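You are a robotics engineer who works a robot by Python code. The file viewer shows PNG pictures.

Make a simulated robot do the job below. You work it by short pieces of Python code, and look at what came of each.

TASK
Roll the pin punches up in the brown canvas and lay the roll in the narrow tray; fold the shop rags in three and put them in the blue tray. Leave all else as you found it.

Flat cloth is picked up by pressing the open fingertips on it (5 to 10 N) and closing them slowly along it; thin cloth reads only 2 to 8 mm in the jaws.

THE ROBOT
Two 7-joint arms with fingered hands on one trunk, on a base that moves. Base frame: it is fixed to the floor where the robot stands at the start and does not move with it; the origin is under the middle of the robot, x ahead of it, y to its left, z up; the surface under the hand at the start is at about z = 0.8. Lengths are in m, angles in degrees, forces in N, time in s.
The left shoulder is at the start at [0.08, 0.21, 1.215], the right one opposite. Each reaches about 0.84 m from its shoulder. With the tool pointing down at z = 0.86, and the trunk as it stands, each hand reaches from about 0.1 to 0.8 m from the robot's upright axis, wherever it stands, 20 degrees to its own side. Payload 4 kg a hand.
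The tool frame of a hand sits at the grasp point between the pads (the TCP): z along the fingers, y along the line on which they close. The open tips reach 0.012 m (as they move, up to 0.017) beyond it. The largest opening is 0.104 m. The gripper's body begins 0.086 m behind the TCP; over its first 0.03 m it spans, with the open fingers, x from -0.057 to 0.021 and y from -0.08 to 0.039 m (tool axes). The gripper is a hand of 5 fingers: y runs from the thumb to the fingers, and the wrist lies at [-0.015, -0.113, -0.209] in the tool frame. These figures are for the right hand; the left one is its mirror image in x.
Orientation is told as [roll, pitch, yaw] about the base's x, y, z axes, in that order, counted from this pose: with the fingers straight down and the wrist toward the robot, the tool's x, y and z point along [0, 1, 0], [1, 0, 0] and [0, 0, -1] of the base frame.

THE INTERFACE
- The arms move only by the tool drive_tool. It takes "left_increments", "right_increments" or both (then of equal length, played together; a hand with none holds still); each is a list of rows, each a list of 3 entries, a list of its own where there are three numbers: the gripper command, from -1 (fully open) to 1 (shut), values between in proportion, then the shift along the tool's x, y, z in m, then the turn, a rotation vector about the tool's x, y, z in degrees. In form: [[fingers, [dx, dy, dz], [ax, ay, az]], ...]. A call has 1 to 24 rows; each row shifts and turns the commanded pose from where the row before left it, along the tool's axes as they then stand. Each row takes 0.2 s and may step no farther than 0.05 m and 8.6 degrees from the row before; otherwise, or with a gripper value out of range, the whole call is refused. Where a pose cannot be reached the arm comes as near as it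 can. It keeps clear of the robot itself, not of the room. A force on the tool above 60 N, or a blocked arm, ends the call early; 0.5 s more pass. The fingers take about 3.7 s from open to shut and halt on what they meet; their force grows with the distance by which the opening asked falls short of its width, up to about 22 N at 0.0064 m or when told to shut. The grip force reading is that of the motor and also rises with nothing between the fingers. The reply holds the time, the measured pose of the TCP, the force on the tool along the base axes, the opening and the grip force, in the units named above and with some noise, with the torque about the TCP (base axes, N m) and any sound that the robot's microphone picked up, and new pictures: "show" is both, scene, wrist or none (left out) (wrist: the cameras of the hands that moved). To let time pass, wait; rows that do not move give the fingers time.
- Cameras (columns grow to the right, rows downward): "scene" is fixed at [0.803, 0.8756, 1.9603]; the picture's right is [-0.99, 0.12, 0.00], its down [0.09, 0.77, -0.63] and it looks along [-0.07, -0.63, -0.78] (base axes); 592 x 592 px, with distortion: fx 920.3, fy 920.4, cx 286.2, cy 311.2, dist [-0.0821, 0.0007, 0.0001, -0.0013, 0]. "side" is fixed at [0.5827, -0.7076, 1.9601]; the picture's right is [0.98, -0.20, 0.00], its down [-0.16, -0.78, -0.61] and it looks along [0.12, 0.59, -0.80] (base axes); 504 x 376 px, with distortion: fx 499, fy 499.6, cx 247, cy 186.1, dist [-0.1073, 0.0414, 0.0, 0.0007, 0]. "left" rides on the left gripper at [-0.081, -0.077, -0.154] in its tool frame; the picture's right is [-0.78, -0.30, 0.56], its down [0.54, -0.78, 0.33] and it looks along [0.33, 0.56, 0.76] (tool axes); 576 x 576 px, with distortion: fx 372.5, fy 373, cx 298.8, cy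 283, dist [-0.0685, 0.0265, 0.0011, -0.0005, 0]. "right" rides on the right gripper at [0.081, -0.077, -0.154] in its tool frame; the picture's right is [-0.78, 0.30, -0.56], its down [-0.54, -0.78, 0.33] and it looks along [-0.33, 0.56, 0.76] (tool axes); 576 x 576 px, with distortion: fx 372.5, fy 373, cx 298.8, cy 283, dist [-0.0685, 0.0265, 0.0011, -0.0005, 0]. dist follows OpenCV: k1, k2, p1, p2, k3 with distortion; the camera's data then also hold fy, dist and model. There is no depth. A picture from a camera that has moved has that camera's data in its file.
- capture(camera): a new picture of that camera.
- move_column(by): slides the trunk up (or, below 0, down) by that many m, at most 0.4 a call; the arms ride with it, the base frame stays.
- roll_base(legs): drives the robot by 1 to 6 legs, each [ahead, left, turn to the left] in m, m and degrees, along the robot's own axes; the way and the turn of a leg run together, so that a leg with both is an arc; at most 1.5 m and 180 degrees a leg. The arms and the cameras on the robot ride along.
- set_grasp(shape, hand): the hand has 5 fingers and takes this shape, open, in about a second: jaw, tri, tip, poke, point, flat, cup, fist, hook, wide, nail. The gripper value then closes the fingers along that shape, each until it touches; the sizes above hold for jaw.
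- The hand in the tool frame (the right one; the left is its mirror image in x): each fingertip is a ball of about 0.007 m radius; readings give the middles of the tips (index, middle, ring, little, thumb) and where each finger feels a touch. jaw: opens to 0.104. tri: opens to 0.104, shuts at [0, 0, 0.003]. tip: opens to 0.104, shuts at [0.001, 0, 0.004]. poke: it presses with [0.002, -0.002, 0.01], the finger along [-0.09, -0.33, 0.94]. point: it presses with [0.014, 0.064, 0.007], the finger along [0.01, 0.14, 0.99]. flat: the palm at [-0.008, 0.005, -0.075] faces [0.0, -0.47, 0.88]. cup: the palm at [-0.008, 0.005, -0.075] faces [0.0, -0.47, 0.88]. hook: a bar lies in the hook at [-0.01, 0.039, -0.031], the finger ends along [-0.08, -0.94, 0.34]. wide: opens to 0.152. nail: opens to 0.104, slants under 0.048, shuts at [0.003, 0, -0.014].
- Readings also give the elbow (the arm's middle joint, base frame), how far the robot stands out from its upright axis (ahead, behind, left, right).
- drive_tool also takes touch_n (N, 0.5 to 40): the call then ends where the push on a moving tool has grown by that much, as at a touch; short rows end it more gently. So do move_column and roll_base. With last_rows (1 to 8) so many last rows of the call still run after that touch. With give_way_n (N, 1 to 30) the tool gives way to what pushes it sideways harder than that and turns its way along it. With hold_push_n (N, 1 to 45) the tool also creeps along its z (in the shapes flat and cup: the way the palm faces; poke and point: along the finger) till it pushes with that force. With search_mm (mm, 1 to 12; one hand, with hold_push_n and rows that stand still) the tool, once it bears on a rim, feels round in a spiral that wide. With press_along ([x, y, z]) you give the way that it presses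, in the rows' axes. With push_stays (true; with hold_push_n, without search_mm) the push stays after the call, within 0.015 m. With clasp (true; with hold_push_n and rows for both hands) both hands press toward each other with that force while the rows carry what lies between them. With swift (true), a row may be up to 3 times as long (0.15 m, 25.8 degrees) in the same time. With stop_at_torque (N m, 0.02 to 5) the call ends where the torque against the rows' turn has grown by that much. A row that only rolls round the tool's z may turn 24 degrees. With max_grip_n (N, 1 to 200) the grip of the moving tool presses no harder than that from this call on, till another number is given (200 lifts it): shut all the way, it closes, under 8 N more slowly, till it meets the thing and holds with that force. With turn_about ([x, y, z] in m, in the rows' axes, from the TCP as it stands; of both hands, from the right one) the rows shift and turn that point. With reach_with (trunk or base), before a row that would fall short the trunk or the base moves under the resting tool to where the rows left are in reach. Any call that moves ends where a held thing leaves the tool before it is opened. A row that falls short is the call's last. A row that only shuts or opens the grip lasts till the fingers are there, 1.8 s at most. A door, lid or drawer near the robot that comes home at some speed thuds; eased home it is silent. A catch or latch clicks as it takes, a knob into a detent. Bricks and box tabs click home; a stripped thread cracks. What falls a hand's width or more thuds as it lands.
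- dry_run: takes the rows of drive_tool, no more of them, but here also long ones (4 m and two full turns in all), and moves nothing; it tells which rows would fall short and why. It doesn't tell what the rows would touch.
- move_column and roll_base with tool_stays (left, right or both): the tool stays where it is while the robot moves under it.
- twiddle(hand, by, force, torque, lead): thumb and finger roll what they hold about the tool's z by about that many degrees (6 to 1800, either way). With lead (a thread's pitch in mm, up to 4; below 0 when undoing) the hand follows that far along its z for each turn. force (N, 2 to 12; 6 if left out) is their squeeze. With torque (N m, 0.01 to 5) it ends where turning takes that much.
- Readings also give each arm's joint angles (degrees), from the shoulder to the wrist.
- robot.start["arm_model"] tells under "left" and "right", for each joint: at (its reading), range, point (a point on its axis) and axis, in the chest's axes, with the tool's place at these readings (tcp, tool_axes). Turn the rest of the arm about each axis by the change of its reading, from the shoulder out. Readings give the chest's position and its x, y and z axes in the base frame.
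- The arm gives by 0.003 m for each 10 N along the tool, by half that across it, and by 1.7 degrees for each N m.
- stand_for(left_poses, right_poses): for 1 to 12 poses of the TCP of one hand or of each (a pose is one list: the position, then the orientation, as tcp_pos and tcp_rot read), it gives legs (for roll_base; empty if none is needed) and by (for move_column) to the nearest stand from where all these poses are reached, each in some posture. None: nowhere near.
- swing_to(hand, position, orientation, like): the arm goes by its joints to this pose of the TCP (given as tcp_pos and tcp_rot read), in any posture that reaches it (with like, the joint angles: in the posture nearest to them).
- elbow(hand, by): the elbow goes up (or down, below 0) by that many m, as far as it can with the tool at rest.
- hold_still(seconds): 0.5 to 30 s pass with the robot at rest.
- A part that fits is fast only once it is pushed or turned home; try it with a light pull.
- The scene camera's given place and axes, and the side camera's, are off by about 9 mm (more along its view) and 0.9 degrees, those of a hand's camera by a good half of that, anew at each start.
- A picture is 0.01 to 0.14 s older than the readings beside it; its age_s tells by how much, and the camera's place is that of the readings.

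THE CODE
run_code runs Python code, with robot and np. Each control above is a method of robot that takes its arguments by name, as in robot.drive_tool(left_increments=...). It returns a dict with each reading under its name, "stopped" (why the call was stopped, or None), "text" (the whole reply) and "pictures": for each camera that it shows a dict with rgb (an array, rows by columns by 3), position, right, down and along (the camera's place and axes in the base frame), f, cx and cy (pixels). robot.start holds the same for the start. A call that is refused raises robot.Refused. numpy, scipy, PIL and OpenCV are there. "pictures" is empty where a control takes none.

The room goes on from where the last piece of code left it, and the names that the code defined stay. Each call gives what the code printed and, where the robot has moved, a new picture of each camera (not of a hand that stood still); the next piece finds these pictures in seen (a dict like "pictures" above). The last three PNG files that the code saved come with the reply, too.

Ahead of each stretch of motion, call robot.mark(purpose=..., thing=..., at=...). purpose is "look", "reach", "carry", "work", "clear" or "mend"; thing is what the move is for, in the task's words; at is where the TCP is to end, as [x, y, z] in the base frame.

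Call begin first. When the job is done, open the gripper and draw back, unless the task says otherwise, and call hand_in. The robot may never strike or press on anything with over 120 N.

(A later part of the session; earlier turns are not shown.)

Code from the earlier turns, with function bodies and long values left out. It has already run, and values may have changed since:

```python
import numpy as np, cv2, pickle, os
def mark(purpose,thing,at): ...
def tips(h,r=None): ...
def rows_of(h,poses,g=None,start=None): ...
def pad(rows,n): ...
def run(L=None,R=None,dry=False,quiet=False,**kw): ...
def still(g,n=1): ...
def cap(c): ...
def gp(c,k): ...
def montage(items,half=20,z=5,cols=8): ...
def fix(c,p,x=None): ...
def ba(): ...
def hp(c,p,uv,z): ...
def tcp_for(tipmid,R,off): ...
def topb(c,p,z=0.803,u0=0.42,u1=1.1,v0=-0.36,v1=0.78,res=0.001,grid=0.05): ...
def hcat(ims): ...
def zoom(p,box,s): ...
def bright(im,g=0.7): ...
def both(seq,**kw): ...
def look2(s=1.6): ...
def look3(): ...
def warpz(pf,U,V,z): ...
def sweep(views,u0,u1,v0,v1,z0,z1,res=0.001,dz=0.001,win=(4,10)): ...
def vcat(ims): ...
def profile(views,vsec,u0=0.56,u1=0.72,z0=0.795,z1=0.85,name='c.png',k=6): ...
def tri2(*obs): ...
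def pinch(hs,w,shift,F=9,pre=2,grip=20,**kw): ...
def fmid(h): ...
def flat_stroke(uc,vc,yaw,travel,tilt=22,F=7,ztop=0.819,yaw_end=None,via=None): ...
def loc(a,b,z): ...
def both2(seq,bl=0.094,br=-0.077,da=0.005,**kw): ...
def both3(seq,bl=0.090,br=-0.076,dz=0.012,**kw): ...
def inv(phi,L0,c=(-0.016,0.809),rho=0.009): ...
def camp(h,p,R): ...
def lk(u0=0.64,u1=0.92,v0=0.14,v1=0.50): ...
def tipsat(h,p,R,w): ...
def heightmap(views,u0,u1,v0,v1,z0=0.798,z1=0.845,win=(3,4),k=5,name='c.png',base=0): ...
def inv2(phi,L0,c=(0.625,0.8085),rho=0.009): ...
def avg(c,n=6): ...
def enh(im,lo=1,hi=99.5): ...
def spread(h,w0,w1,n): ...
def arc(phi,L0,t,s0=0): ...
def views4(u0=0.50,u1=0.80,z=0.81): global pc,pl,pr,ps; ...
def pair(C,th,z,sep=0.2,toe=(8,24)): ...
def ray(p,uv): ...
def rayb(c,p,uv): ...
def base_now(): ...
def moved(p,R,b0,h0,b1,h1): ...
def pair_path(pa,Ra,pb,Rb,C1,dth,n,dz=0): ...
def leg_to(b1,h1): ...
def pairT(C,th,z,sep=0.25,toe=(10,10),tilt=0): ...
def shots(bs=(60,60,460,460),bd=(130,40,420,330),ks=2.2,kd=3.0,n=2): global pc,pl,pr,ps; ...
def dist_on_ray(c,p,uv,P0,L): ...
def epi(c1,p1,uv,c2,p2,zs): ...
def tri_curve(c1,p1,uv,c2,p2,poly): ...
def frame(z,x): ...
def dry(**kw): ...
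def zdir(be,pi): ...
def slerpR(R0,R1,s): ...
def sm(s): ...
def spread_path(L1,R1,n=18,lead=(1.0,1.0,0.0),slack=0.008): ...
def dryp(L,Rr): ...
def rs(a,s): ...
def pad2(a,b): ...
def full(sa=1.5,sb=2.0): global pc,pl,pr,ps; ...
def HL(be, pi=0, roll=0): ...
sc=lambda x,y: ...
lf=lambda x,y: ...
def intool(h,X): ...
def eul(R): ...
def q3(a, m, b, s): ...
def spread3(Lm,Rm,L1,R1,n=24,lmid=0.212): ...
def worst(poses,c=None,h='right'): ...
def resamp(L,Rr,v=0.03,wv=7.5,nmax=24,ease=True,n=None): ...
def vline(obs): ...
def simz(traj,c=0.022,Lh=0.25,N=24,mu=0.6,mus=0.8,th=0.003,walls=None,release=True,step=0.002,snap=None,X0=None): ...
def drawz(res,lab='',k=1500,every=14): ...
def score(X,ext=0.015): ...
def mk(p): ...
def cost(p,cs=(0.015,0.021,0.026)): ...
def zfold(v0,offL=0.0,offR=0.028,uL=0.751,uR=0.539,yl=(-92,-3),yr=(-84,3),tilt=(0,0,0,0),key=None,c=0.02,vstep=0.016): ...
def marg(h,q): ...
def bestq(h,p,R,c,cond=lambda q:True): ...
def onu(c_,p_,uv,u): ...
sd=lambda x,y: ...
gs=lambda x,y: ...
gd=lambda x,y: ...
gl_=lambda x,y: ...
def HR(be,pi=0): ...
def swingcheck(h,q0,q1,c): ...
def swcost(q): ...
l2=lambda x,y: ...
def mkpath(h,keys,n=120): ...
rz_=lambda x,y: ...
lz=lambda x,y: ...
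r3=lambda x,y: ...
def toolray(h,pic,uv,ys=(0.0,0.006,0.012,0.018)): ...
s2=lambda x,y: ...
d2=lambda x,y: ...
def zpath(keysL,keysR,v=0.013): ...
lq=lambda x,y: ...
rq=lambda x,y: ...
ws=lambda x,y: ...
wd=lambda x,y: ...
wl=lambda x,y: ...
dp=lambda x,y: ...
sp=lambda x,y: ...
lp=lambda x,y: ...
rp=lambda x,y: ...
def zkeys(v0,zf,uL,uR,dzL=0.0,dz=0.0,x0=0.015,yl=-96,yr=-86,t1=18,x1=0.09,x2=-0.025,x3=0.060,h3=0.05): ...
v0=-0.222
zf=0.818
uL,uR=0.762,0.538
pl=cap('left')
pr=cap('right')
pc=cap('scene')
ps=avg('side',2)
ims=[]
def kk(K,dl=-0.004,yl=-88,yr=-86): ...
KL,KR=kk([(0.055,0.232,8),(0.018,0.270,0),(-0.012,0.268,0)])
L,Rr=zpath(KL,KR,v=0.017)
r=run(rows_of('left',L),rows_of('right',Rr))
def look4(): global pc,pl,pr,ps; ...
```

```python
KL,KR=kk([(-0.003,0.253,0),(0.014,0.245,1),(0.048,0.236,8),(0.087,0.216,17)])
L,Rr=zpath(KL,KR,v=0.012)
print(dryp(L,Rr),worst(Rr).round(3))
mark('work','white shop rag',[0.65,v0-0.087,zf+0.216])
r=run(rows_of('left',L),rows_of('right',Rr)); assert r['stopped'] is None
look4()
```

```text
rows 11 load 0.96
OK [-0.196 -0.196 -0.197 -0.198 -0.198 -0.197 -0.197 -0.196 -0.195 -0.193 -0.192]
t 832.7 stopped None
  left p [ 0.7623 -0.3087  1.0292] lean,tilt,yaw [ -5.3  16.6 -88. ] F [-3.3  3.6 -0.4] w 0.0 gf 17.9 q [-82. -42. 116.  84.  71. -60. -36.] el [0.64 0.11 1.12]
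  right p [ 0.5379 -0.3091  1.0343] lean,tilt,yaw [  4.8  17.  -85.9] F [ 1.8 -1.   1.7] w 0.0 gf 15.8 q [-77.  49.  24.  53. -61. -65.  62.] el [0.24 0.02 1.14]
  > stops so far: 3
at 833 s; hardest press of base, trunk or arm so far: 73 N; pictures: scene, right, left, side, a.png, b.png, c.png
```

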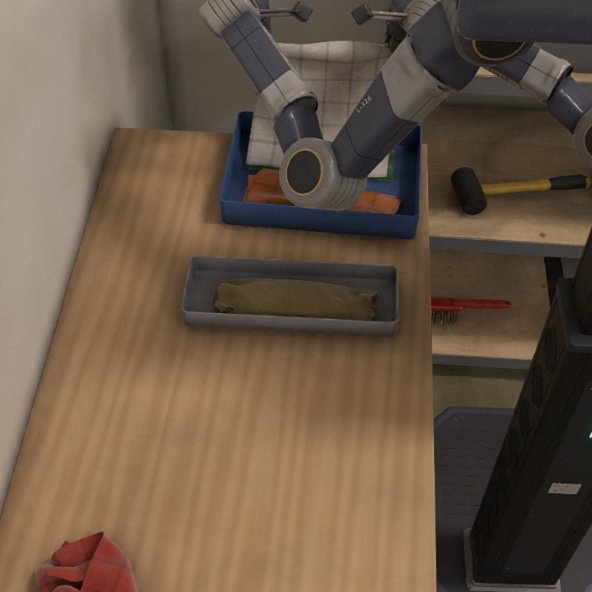

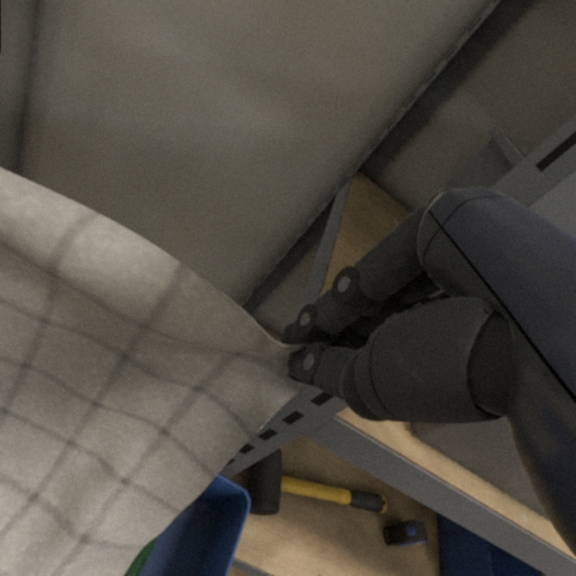

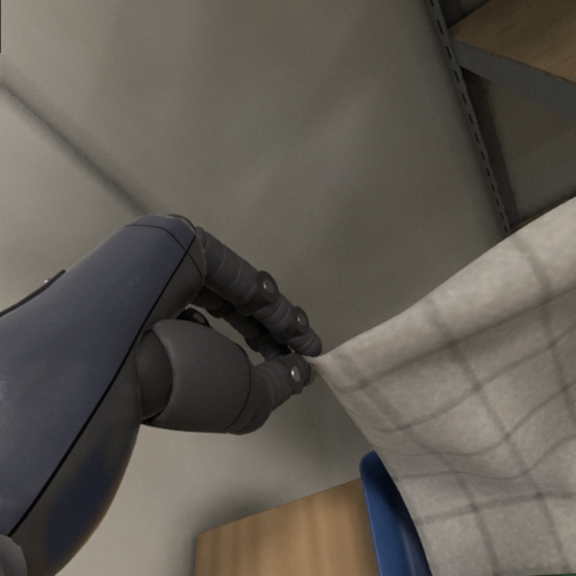

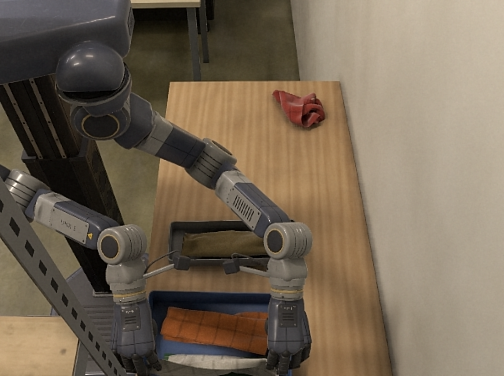

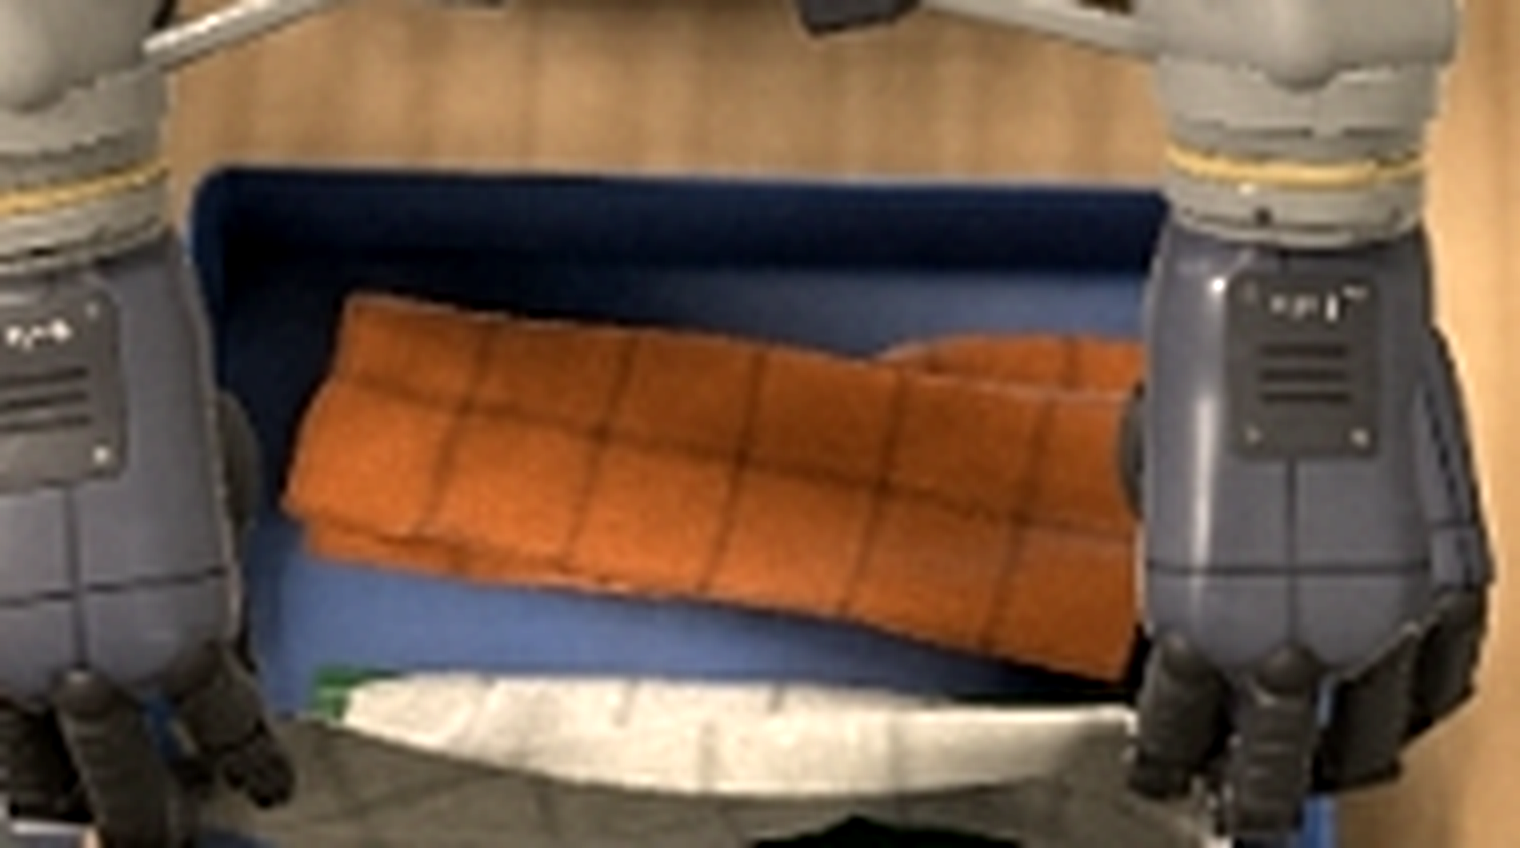

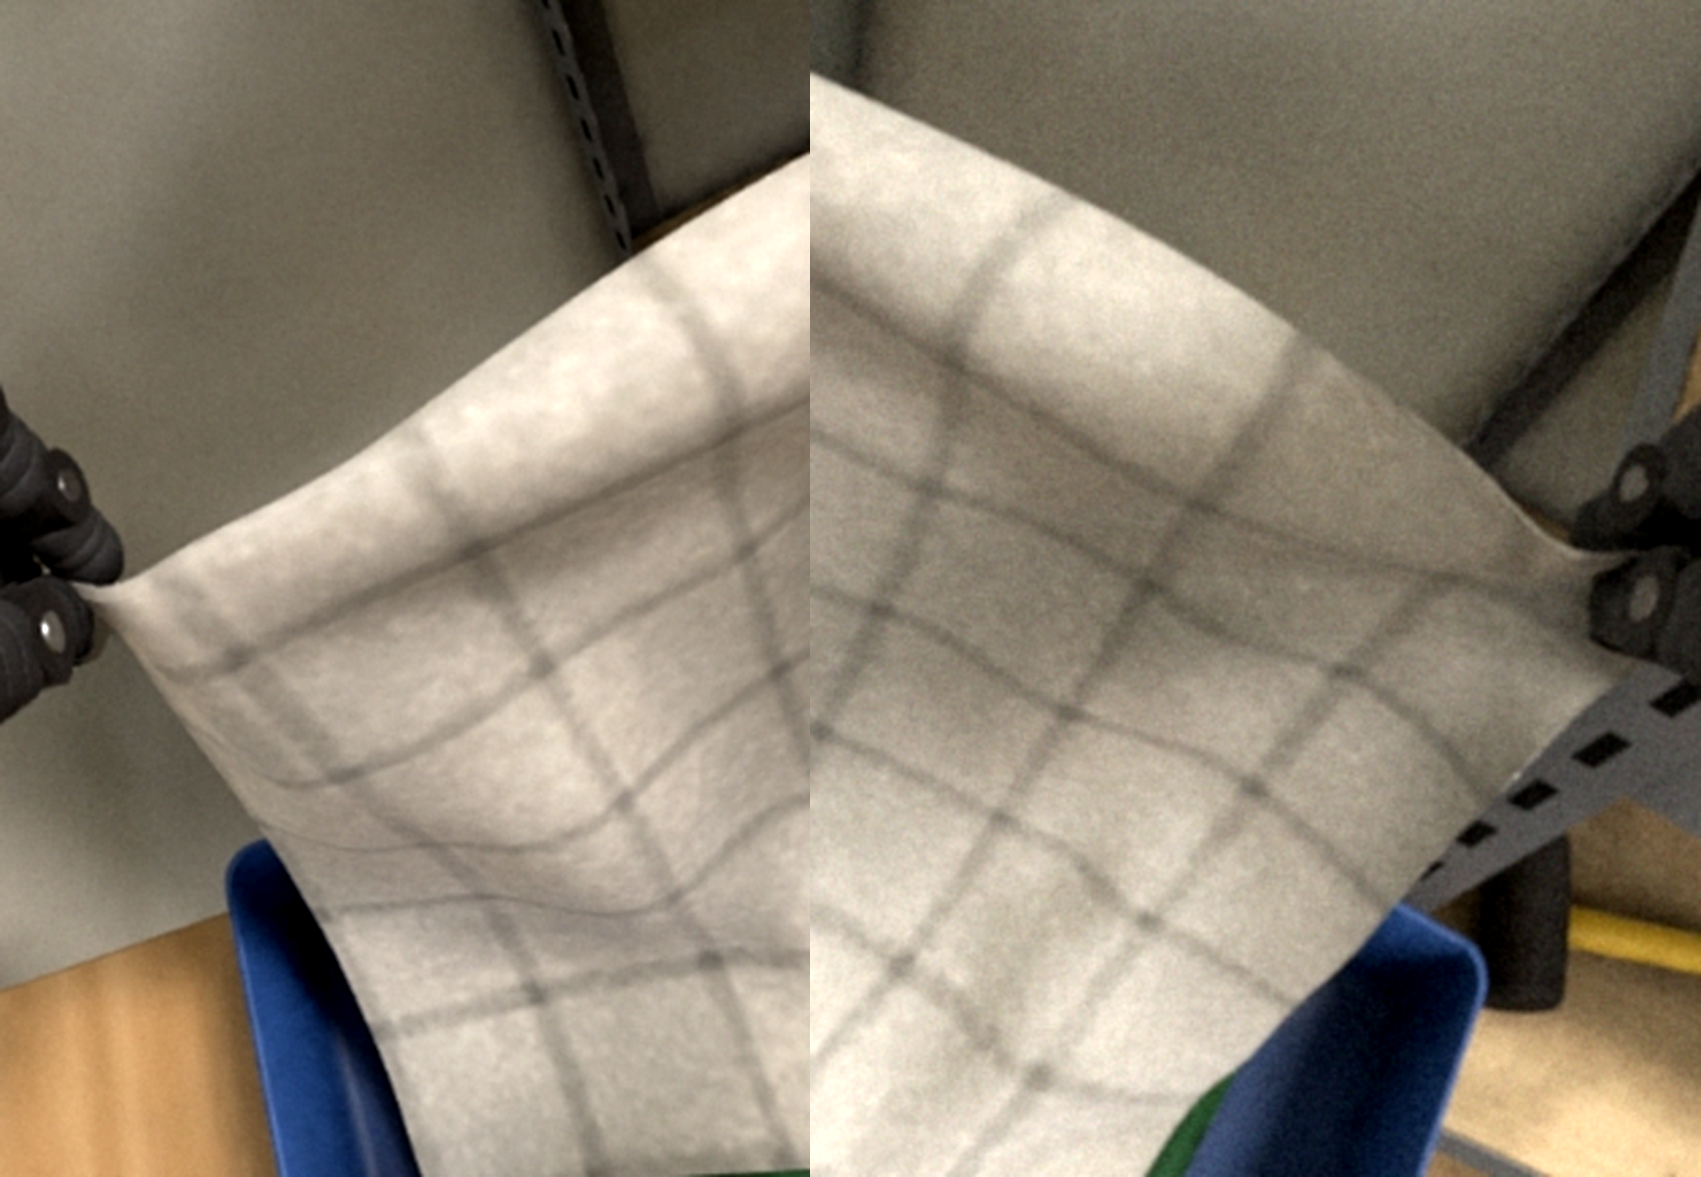

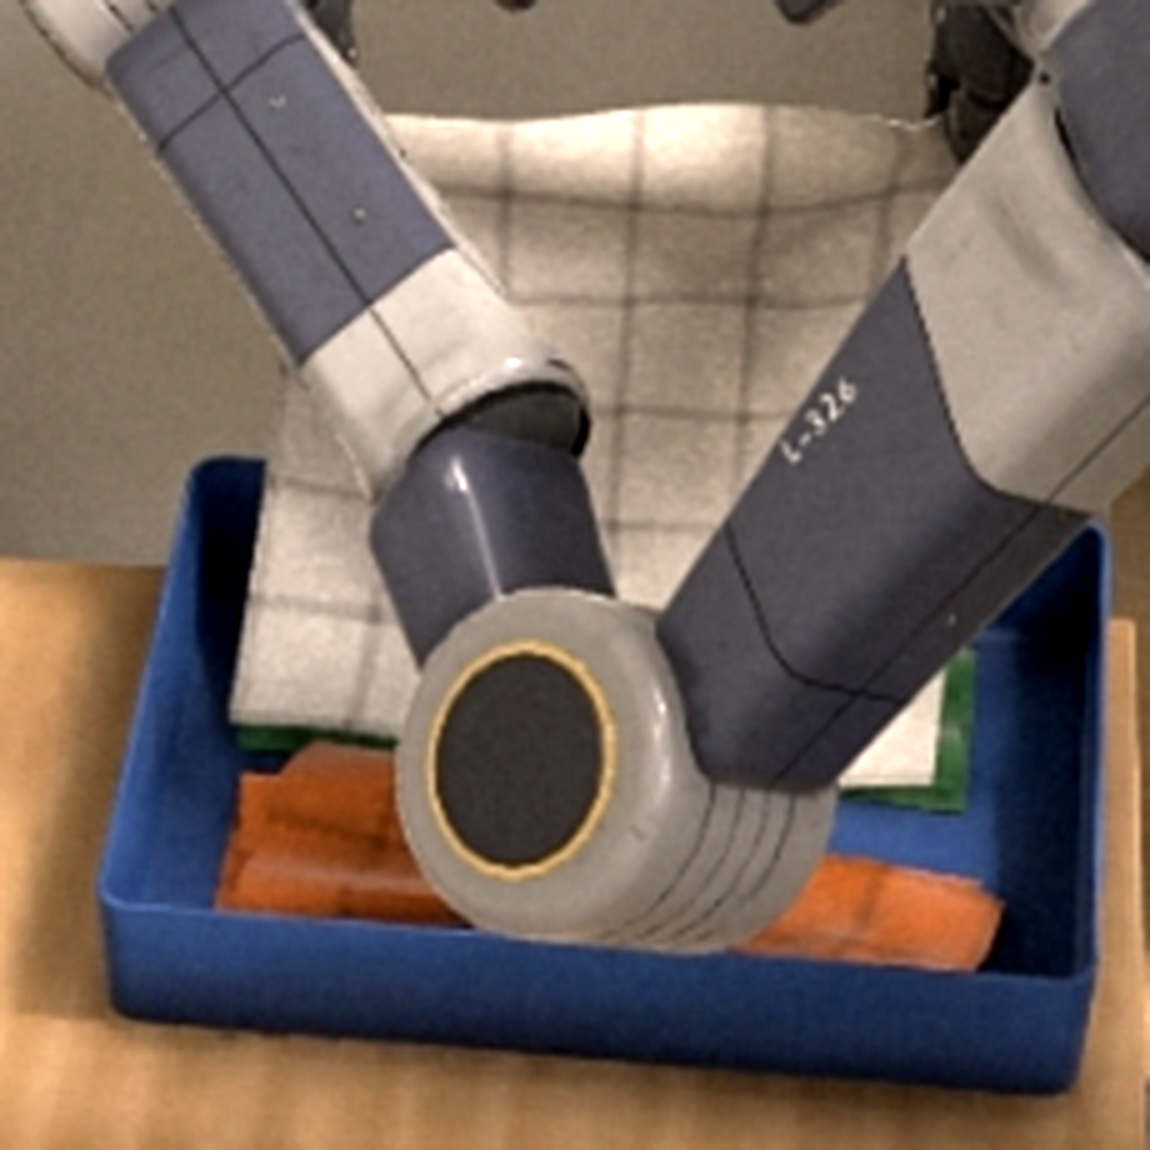

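```python
KL,KR=kk([(0.089,0.172,18),(-0.025,0.08,0)],dl=-0.003,yl=-91)
L,Rr=zpath(KL,KR,v=0.013)
print(dryp(L,Rr),worst(Rr).round(3))
mark('work','white shop rag',[0.65,v0+0.025,zf+0.08])
r=run(rows_of('left',L),rows_of('right',Rr)); assert r['stopped'] is None
look4()
```

```text
rows 17 load 0.96
OK [-0.191 -0.188 -0.185 -0.181 -0.178 -0.174 -0.171 -0.168 -0.165 -0.163 -0.161 -0.16  -0.158 -0.157 -0.156 -0.155 -0.154]
t 836.7 stopped None
  left p [ 0.762  -0.1978  0.8948] lean,tilt,yaw [ -4.7   0.2 -90.7] F [-0.5  0.9  1.8] w 0.0 gf 18.2 q [-69. -34. 107.  77.  63. -66. -50.] el [0.59 0.14 1.09]
  right p [ 0.5383 -0.1962  0.8978] lean,tilt,yaw [  5.1   0.2 -86.2] F [ 1.2 -1.8  1.9] w 0.0 gf 16.4 q [-84.  43.  29.  45. -53. -64.  72.] el [0.22 0.05 1.12]
  > stops so far: 3
at 837 s; hardest press of base, trunk or arm so far: 73 N; pictures: scene, right, left, side, a.png, b.png, c.png
```

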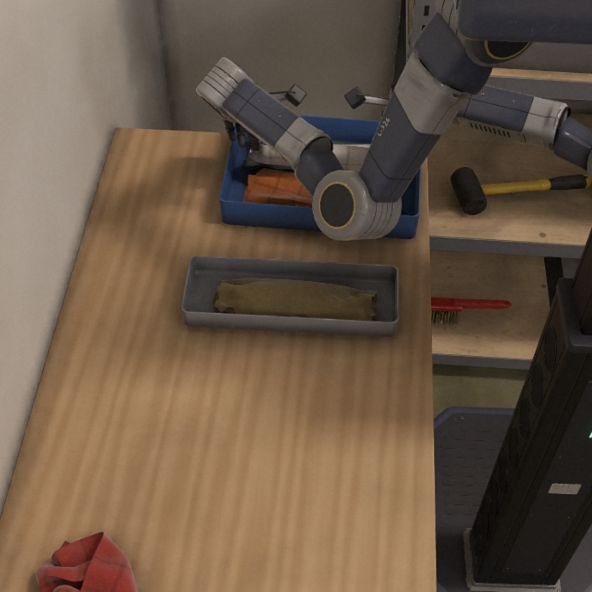

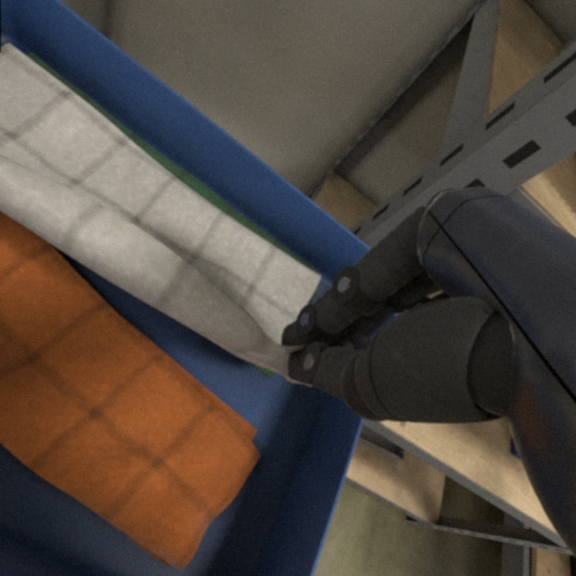

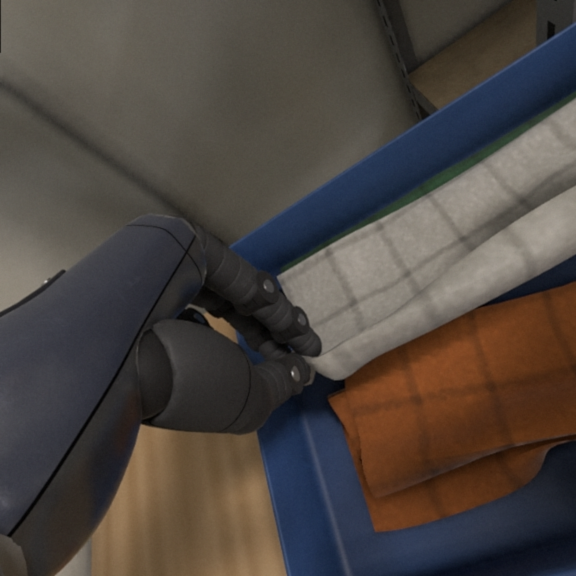

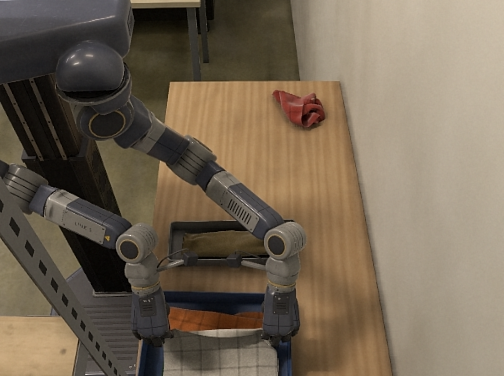

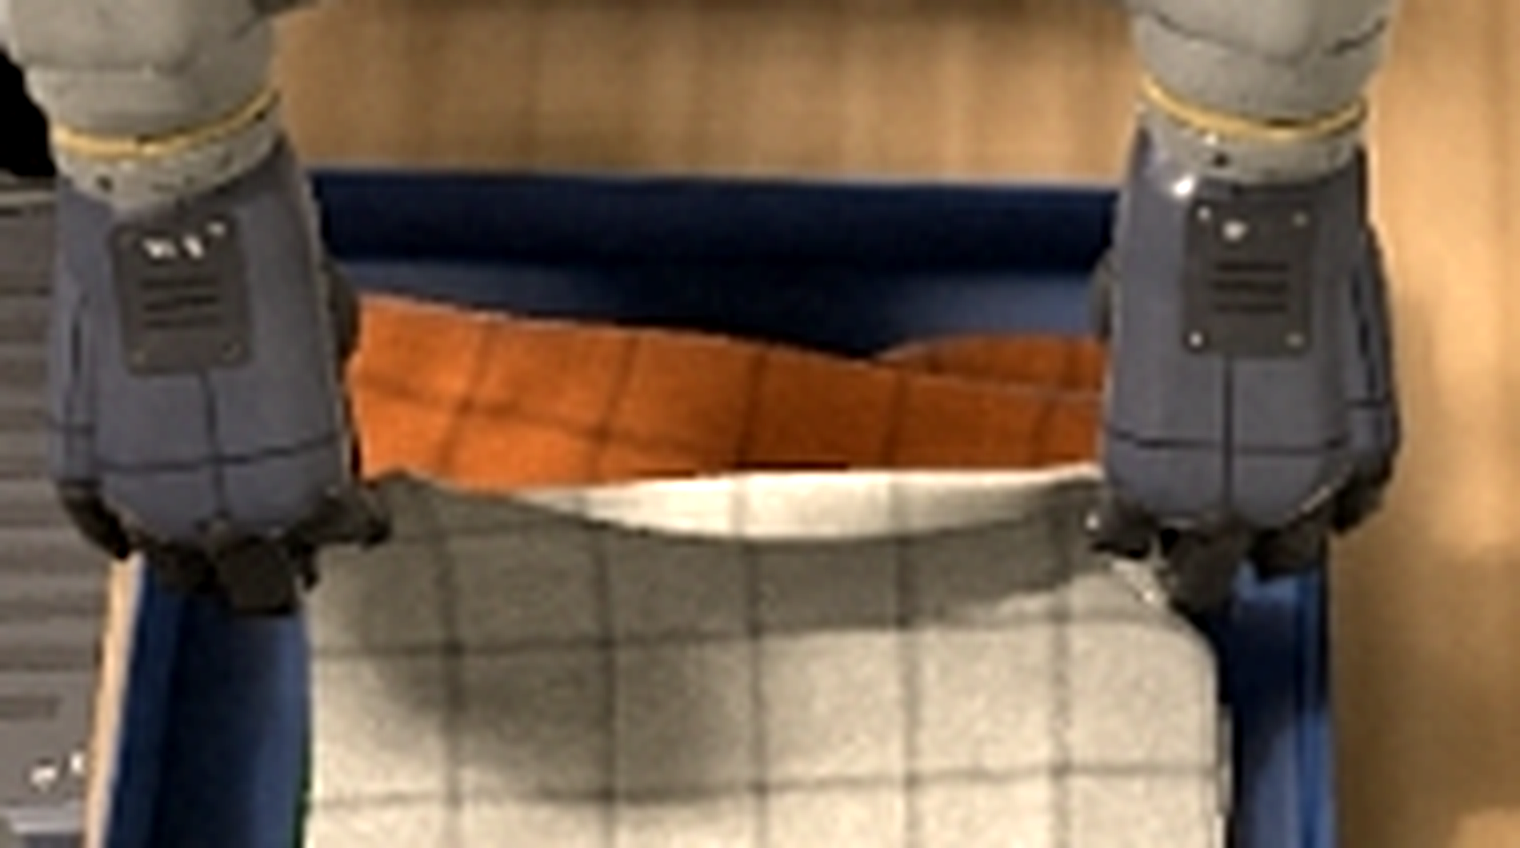

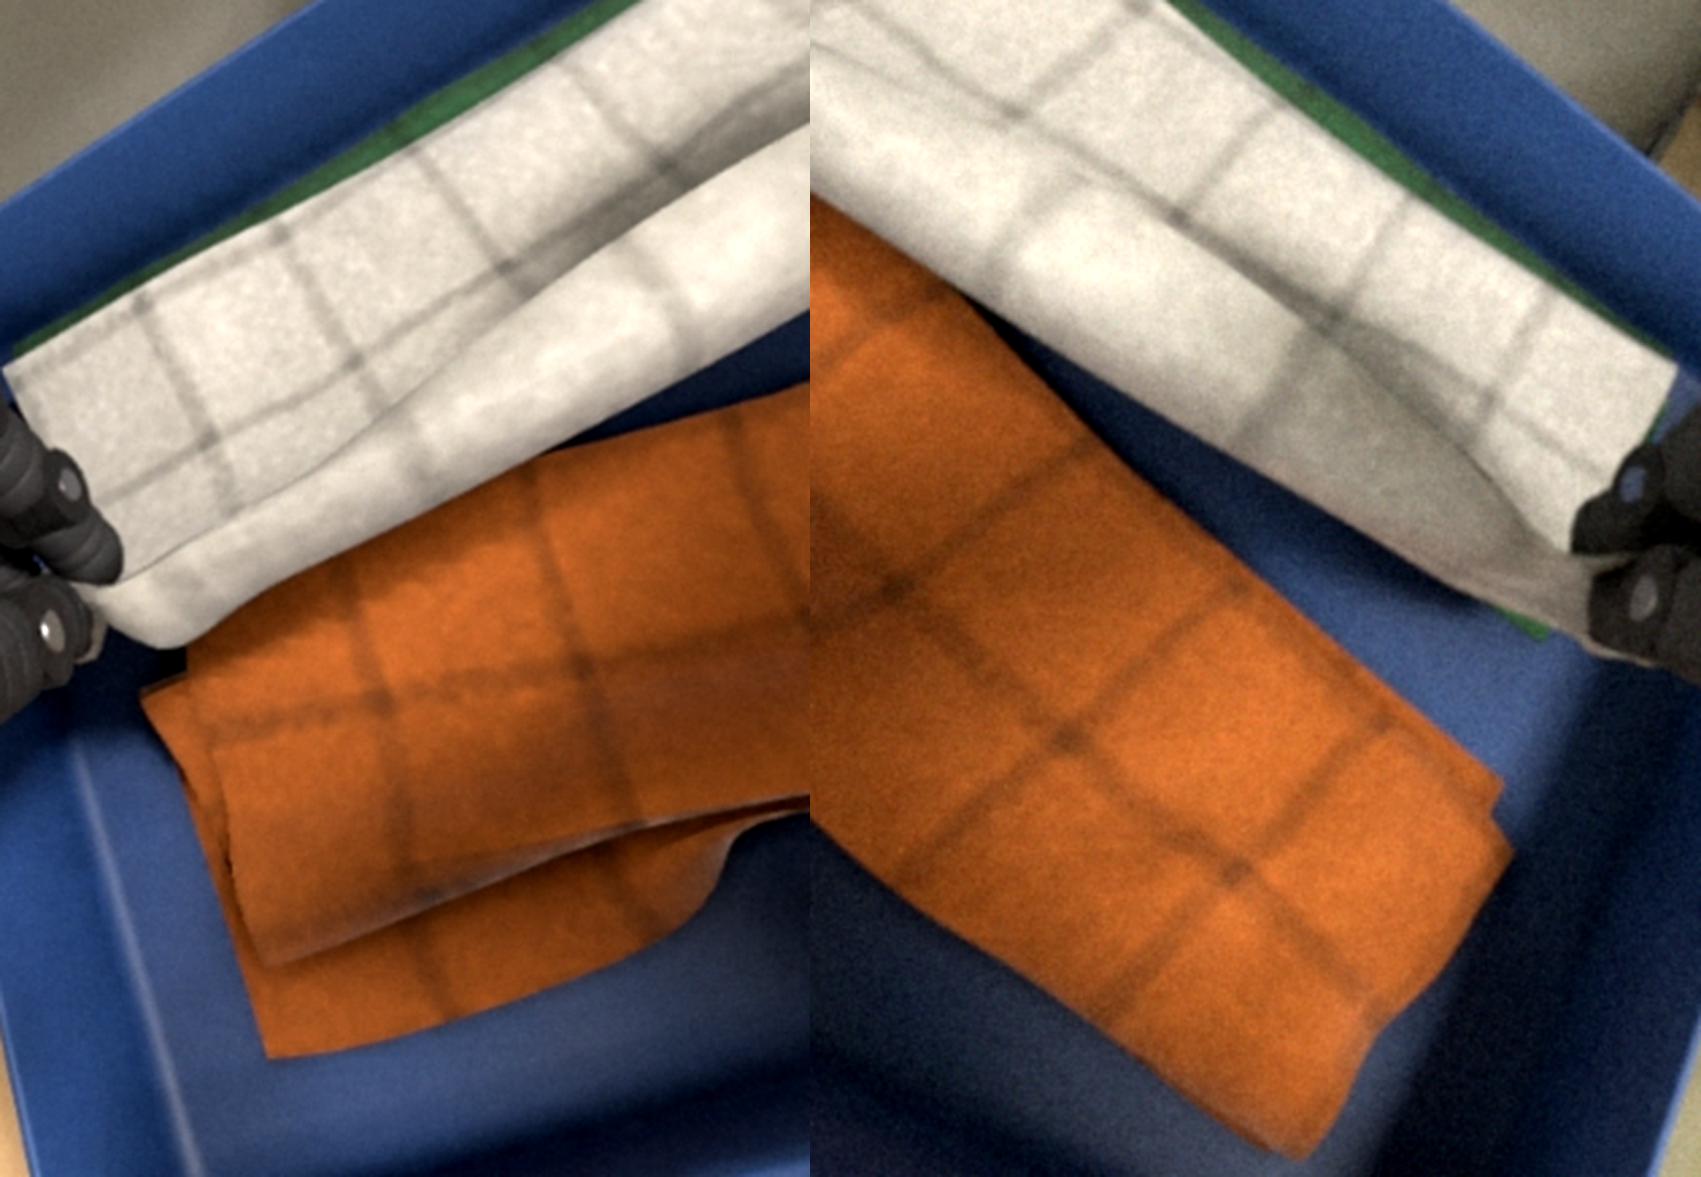

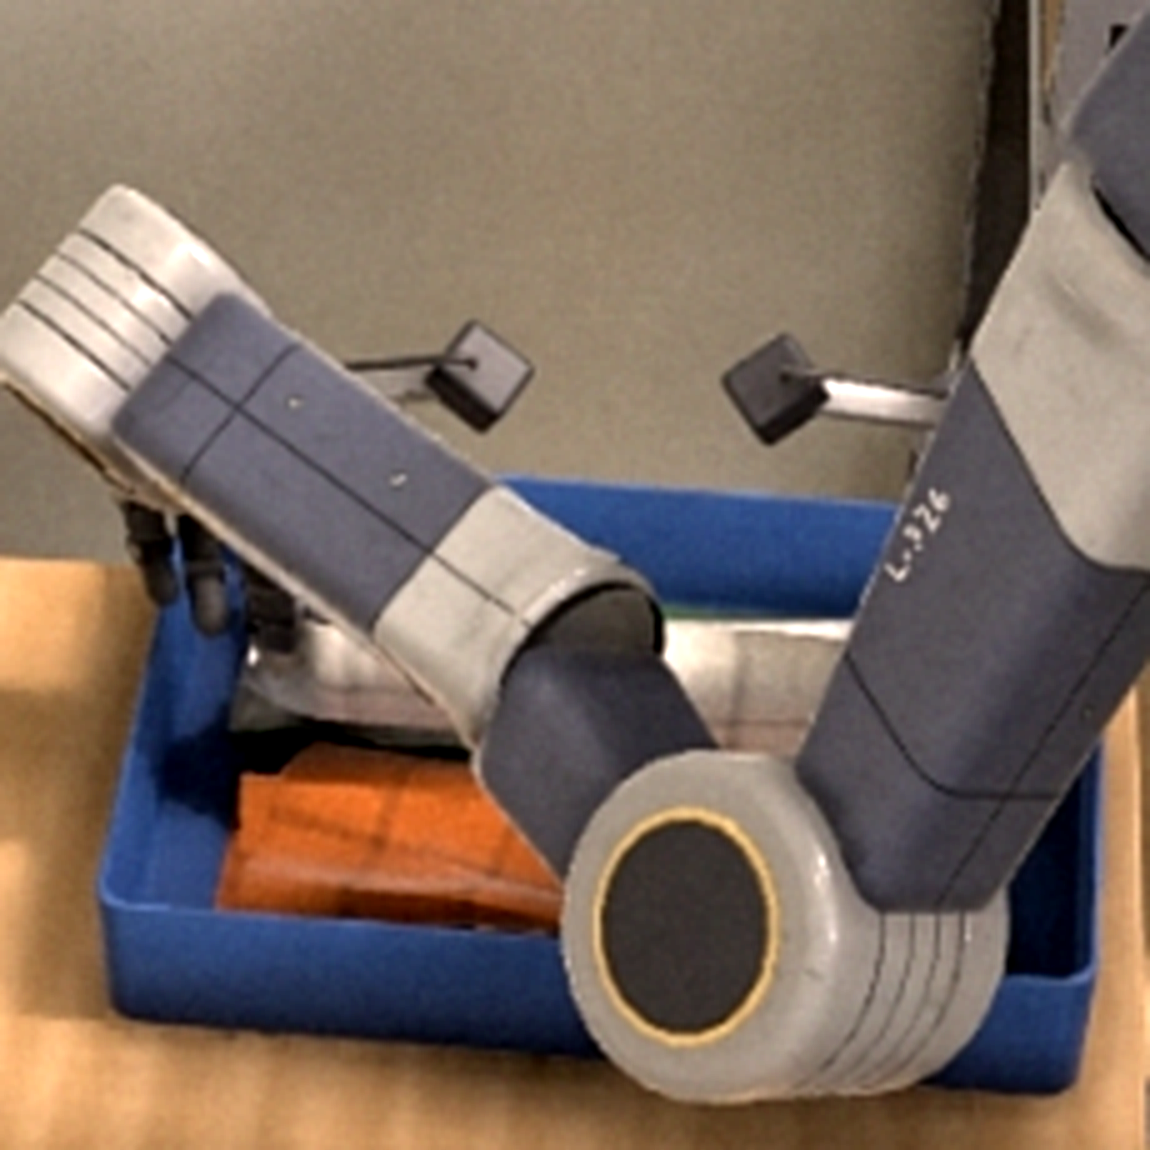

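```python
lp=lambda x,y:(276+x/2.7,140+y/2.7); rp=lambda x,y:((x-810)/2.7,140+y/2.7); dp=lambda x,y:(125+x/8,270+y/8)
print('r3c3',tri2(('left',pl,lp(507,268)),('right',pr,rp(1018,118))), tri2(('left',pl,lp(507,268)),('side',ps,dp(757,790))))
print('fold c3',tri2(('left',pl,lp(415,152)),('right',pr,rp(1148,0))))
print('fold L',hp('left',pl,lp(5,370),0.83),'fold R',hp('right',pr,rp(1678,367),0.83))
KL,KR=kk([(0.062,0.049,5)],dl=0.0,yl=-92)
L,Rr=zpath(KL,KR,v=0.012)
print(dryp(L,Rr),worst(Rr).round(3))
mark('work','white shop rag',[0.65,v0-0.062,zf+0.049])
r=run(rows_of('left',L),rows_of('right',Rr)); assert r['stopped'] is None
look4()
```

```text
r3c3 (array([ 0.6646, -0.2093,  0.8871]), [0.001, 0.001]) (array([ 0.6509, -0.2521,  0.8093]), [0.0003, 0.0003])
fold c3 (array([ 0.6647, -0.2418,  0.8882]), [0.0005, 0.0005])
fold L [ 0.7816 -0.2966  0.83  ] fold R [ 0.5244 -0.29    0.83  ]
rows 9 load 0.96
OK [-0.153 -0.152 -0.151 -0.15  -0.149 -0.147 -0.144 -0.141 -0.139]
t 839.1 stopped None
  left p [ 0.7618 -0.284   0.8675] lean,tilt,yaw [ -5.1   5.3 -92. ] F [-0.5  2.9 -1.6] w 0.0 gf 17.9 q [-87. -37. 112.  62.  72. -53. -54.] el [0.62 0.09 1.1 ]
  right p [ 0.5378 -0.2843  0.8668] lean,tilt,yaw [  5.    4.9 -85.8] F [2.9 0.4 1.8] w 0.0 gf 16.1 q [-70.  50.  24.  24. -61. -51.  80.] el [ 0.24 -0.01  1.14]
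  > stops so far: 3
at 840 s; hardest press of base, trunk or arm so far: 73 N; pictures: scene, right, left, side, a.png, b.png, c.png
```

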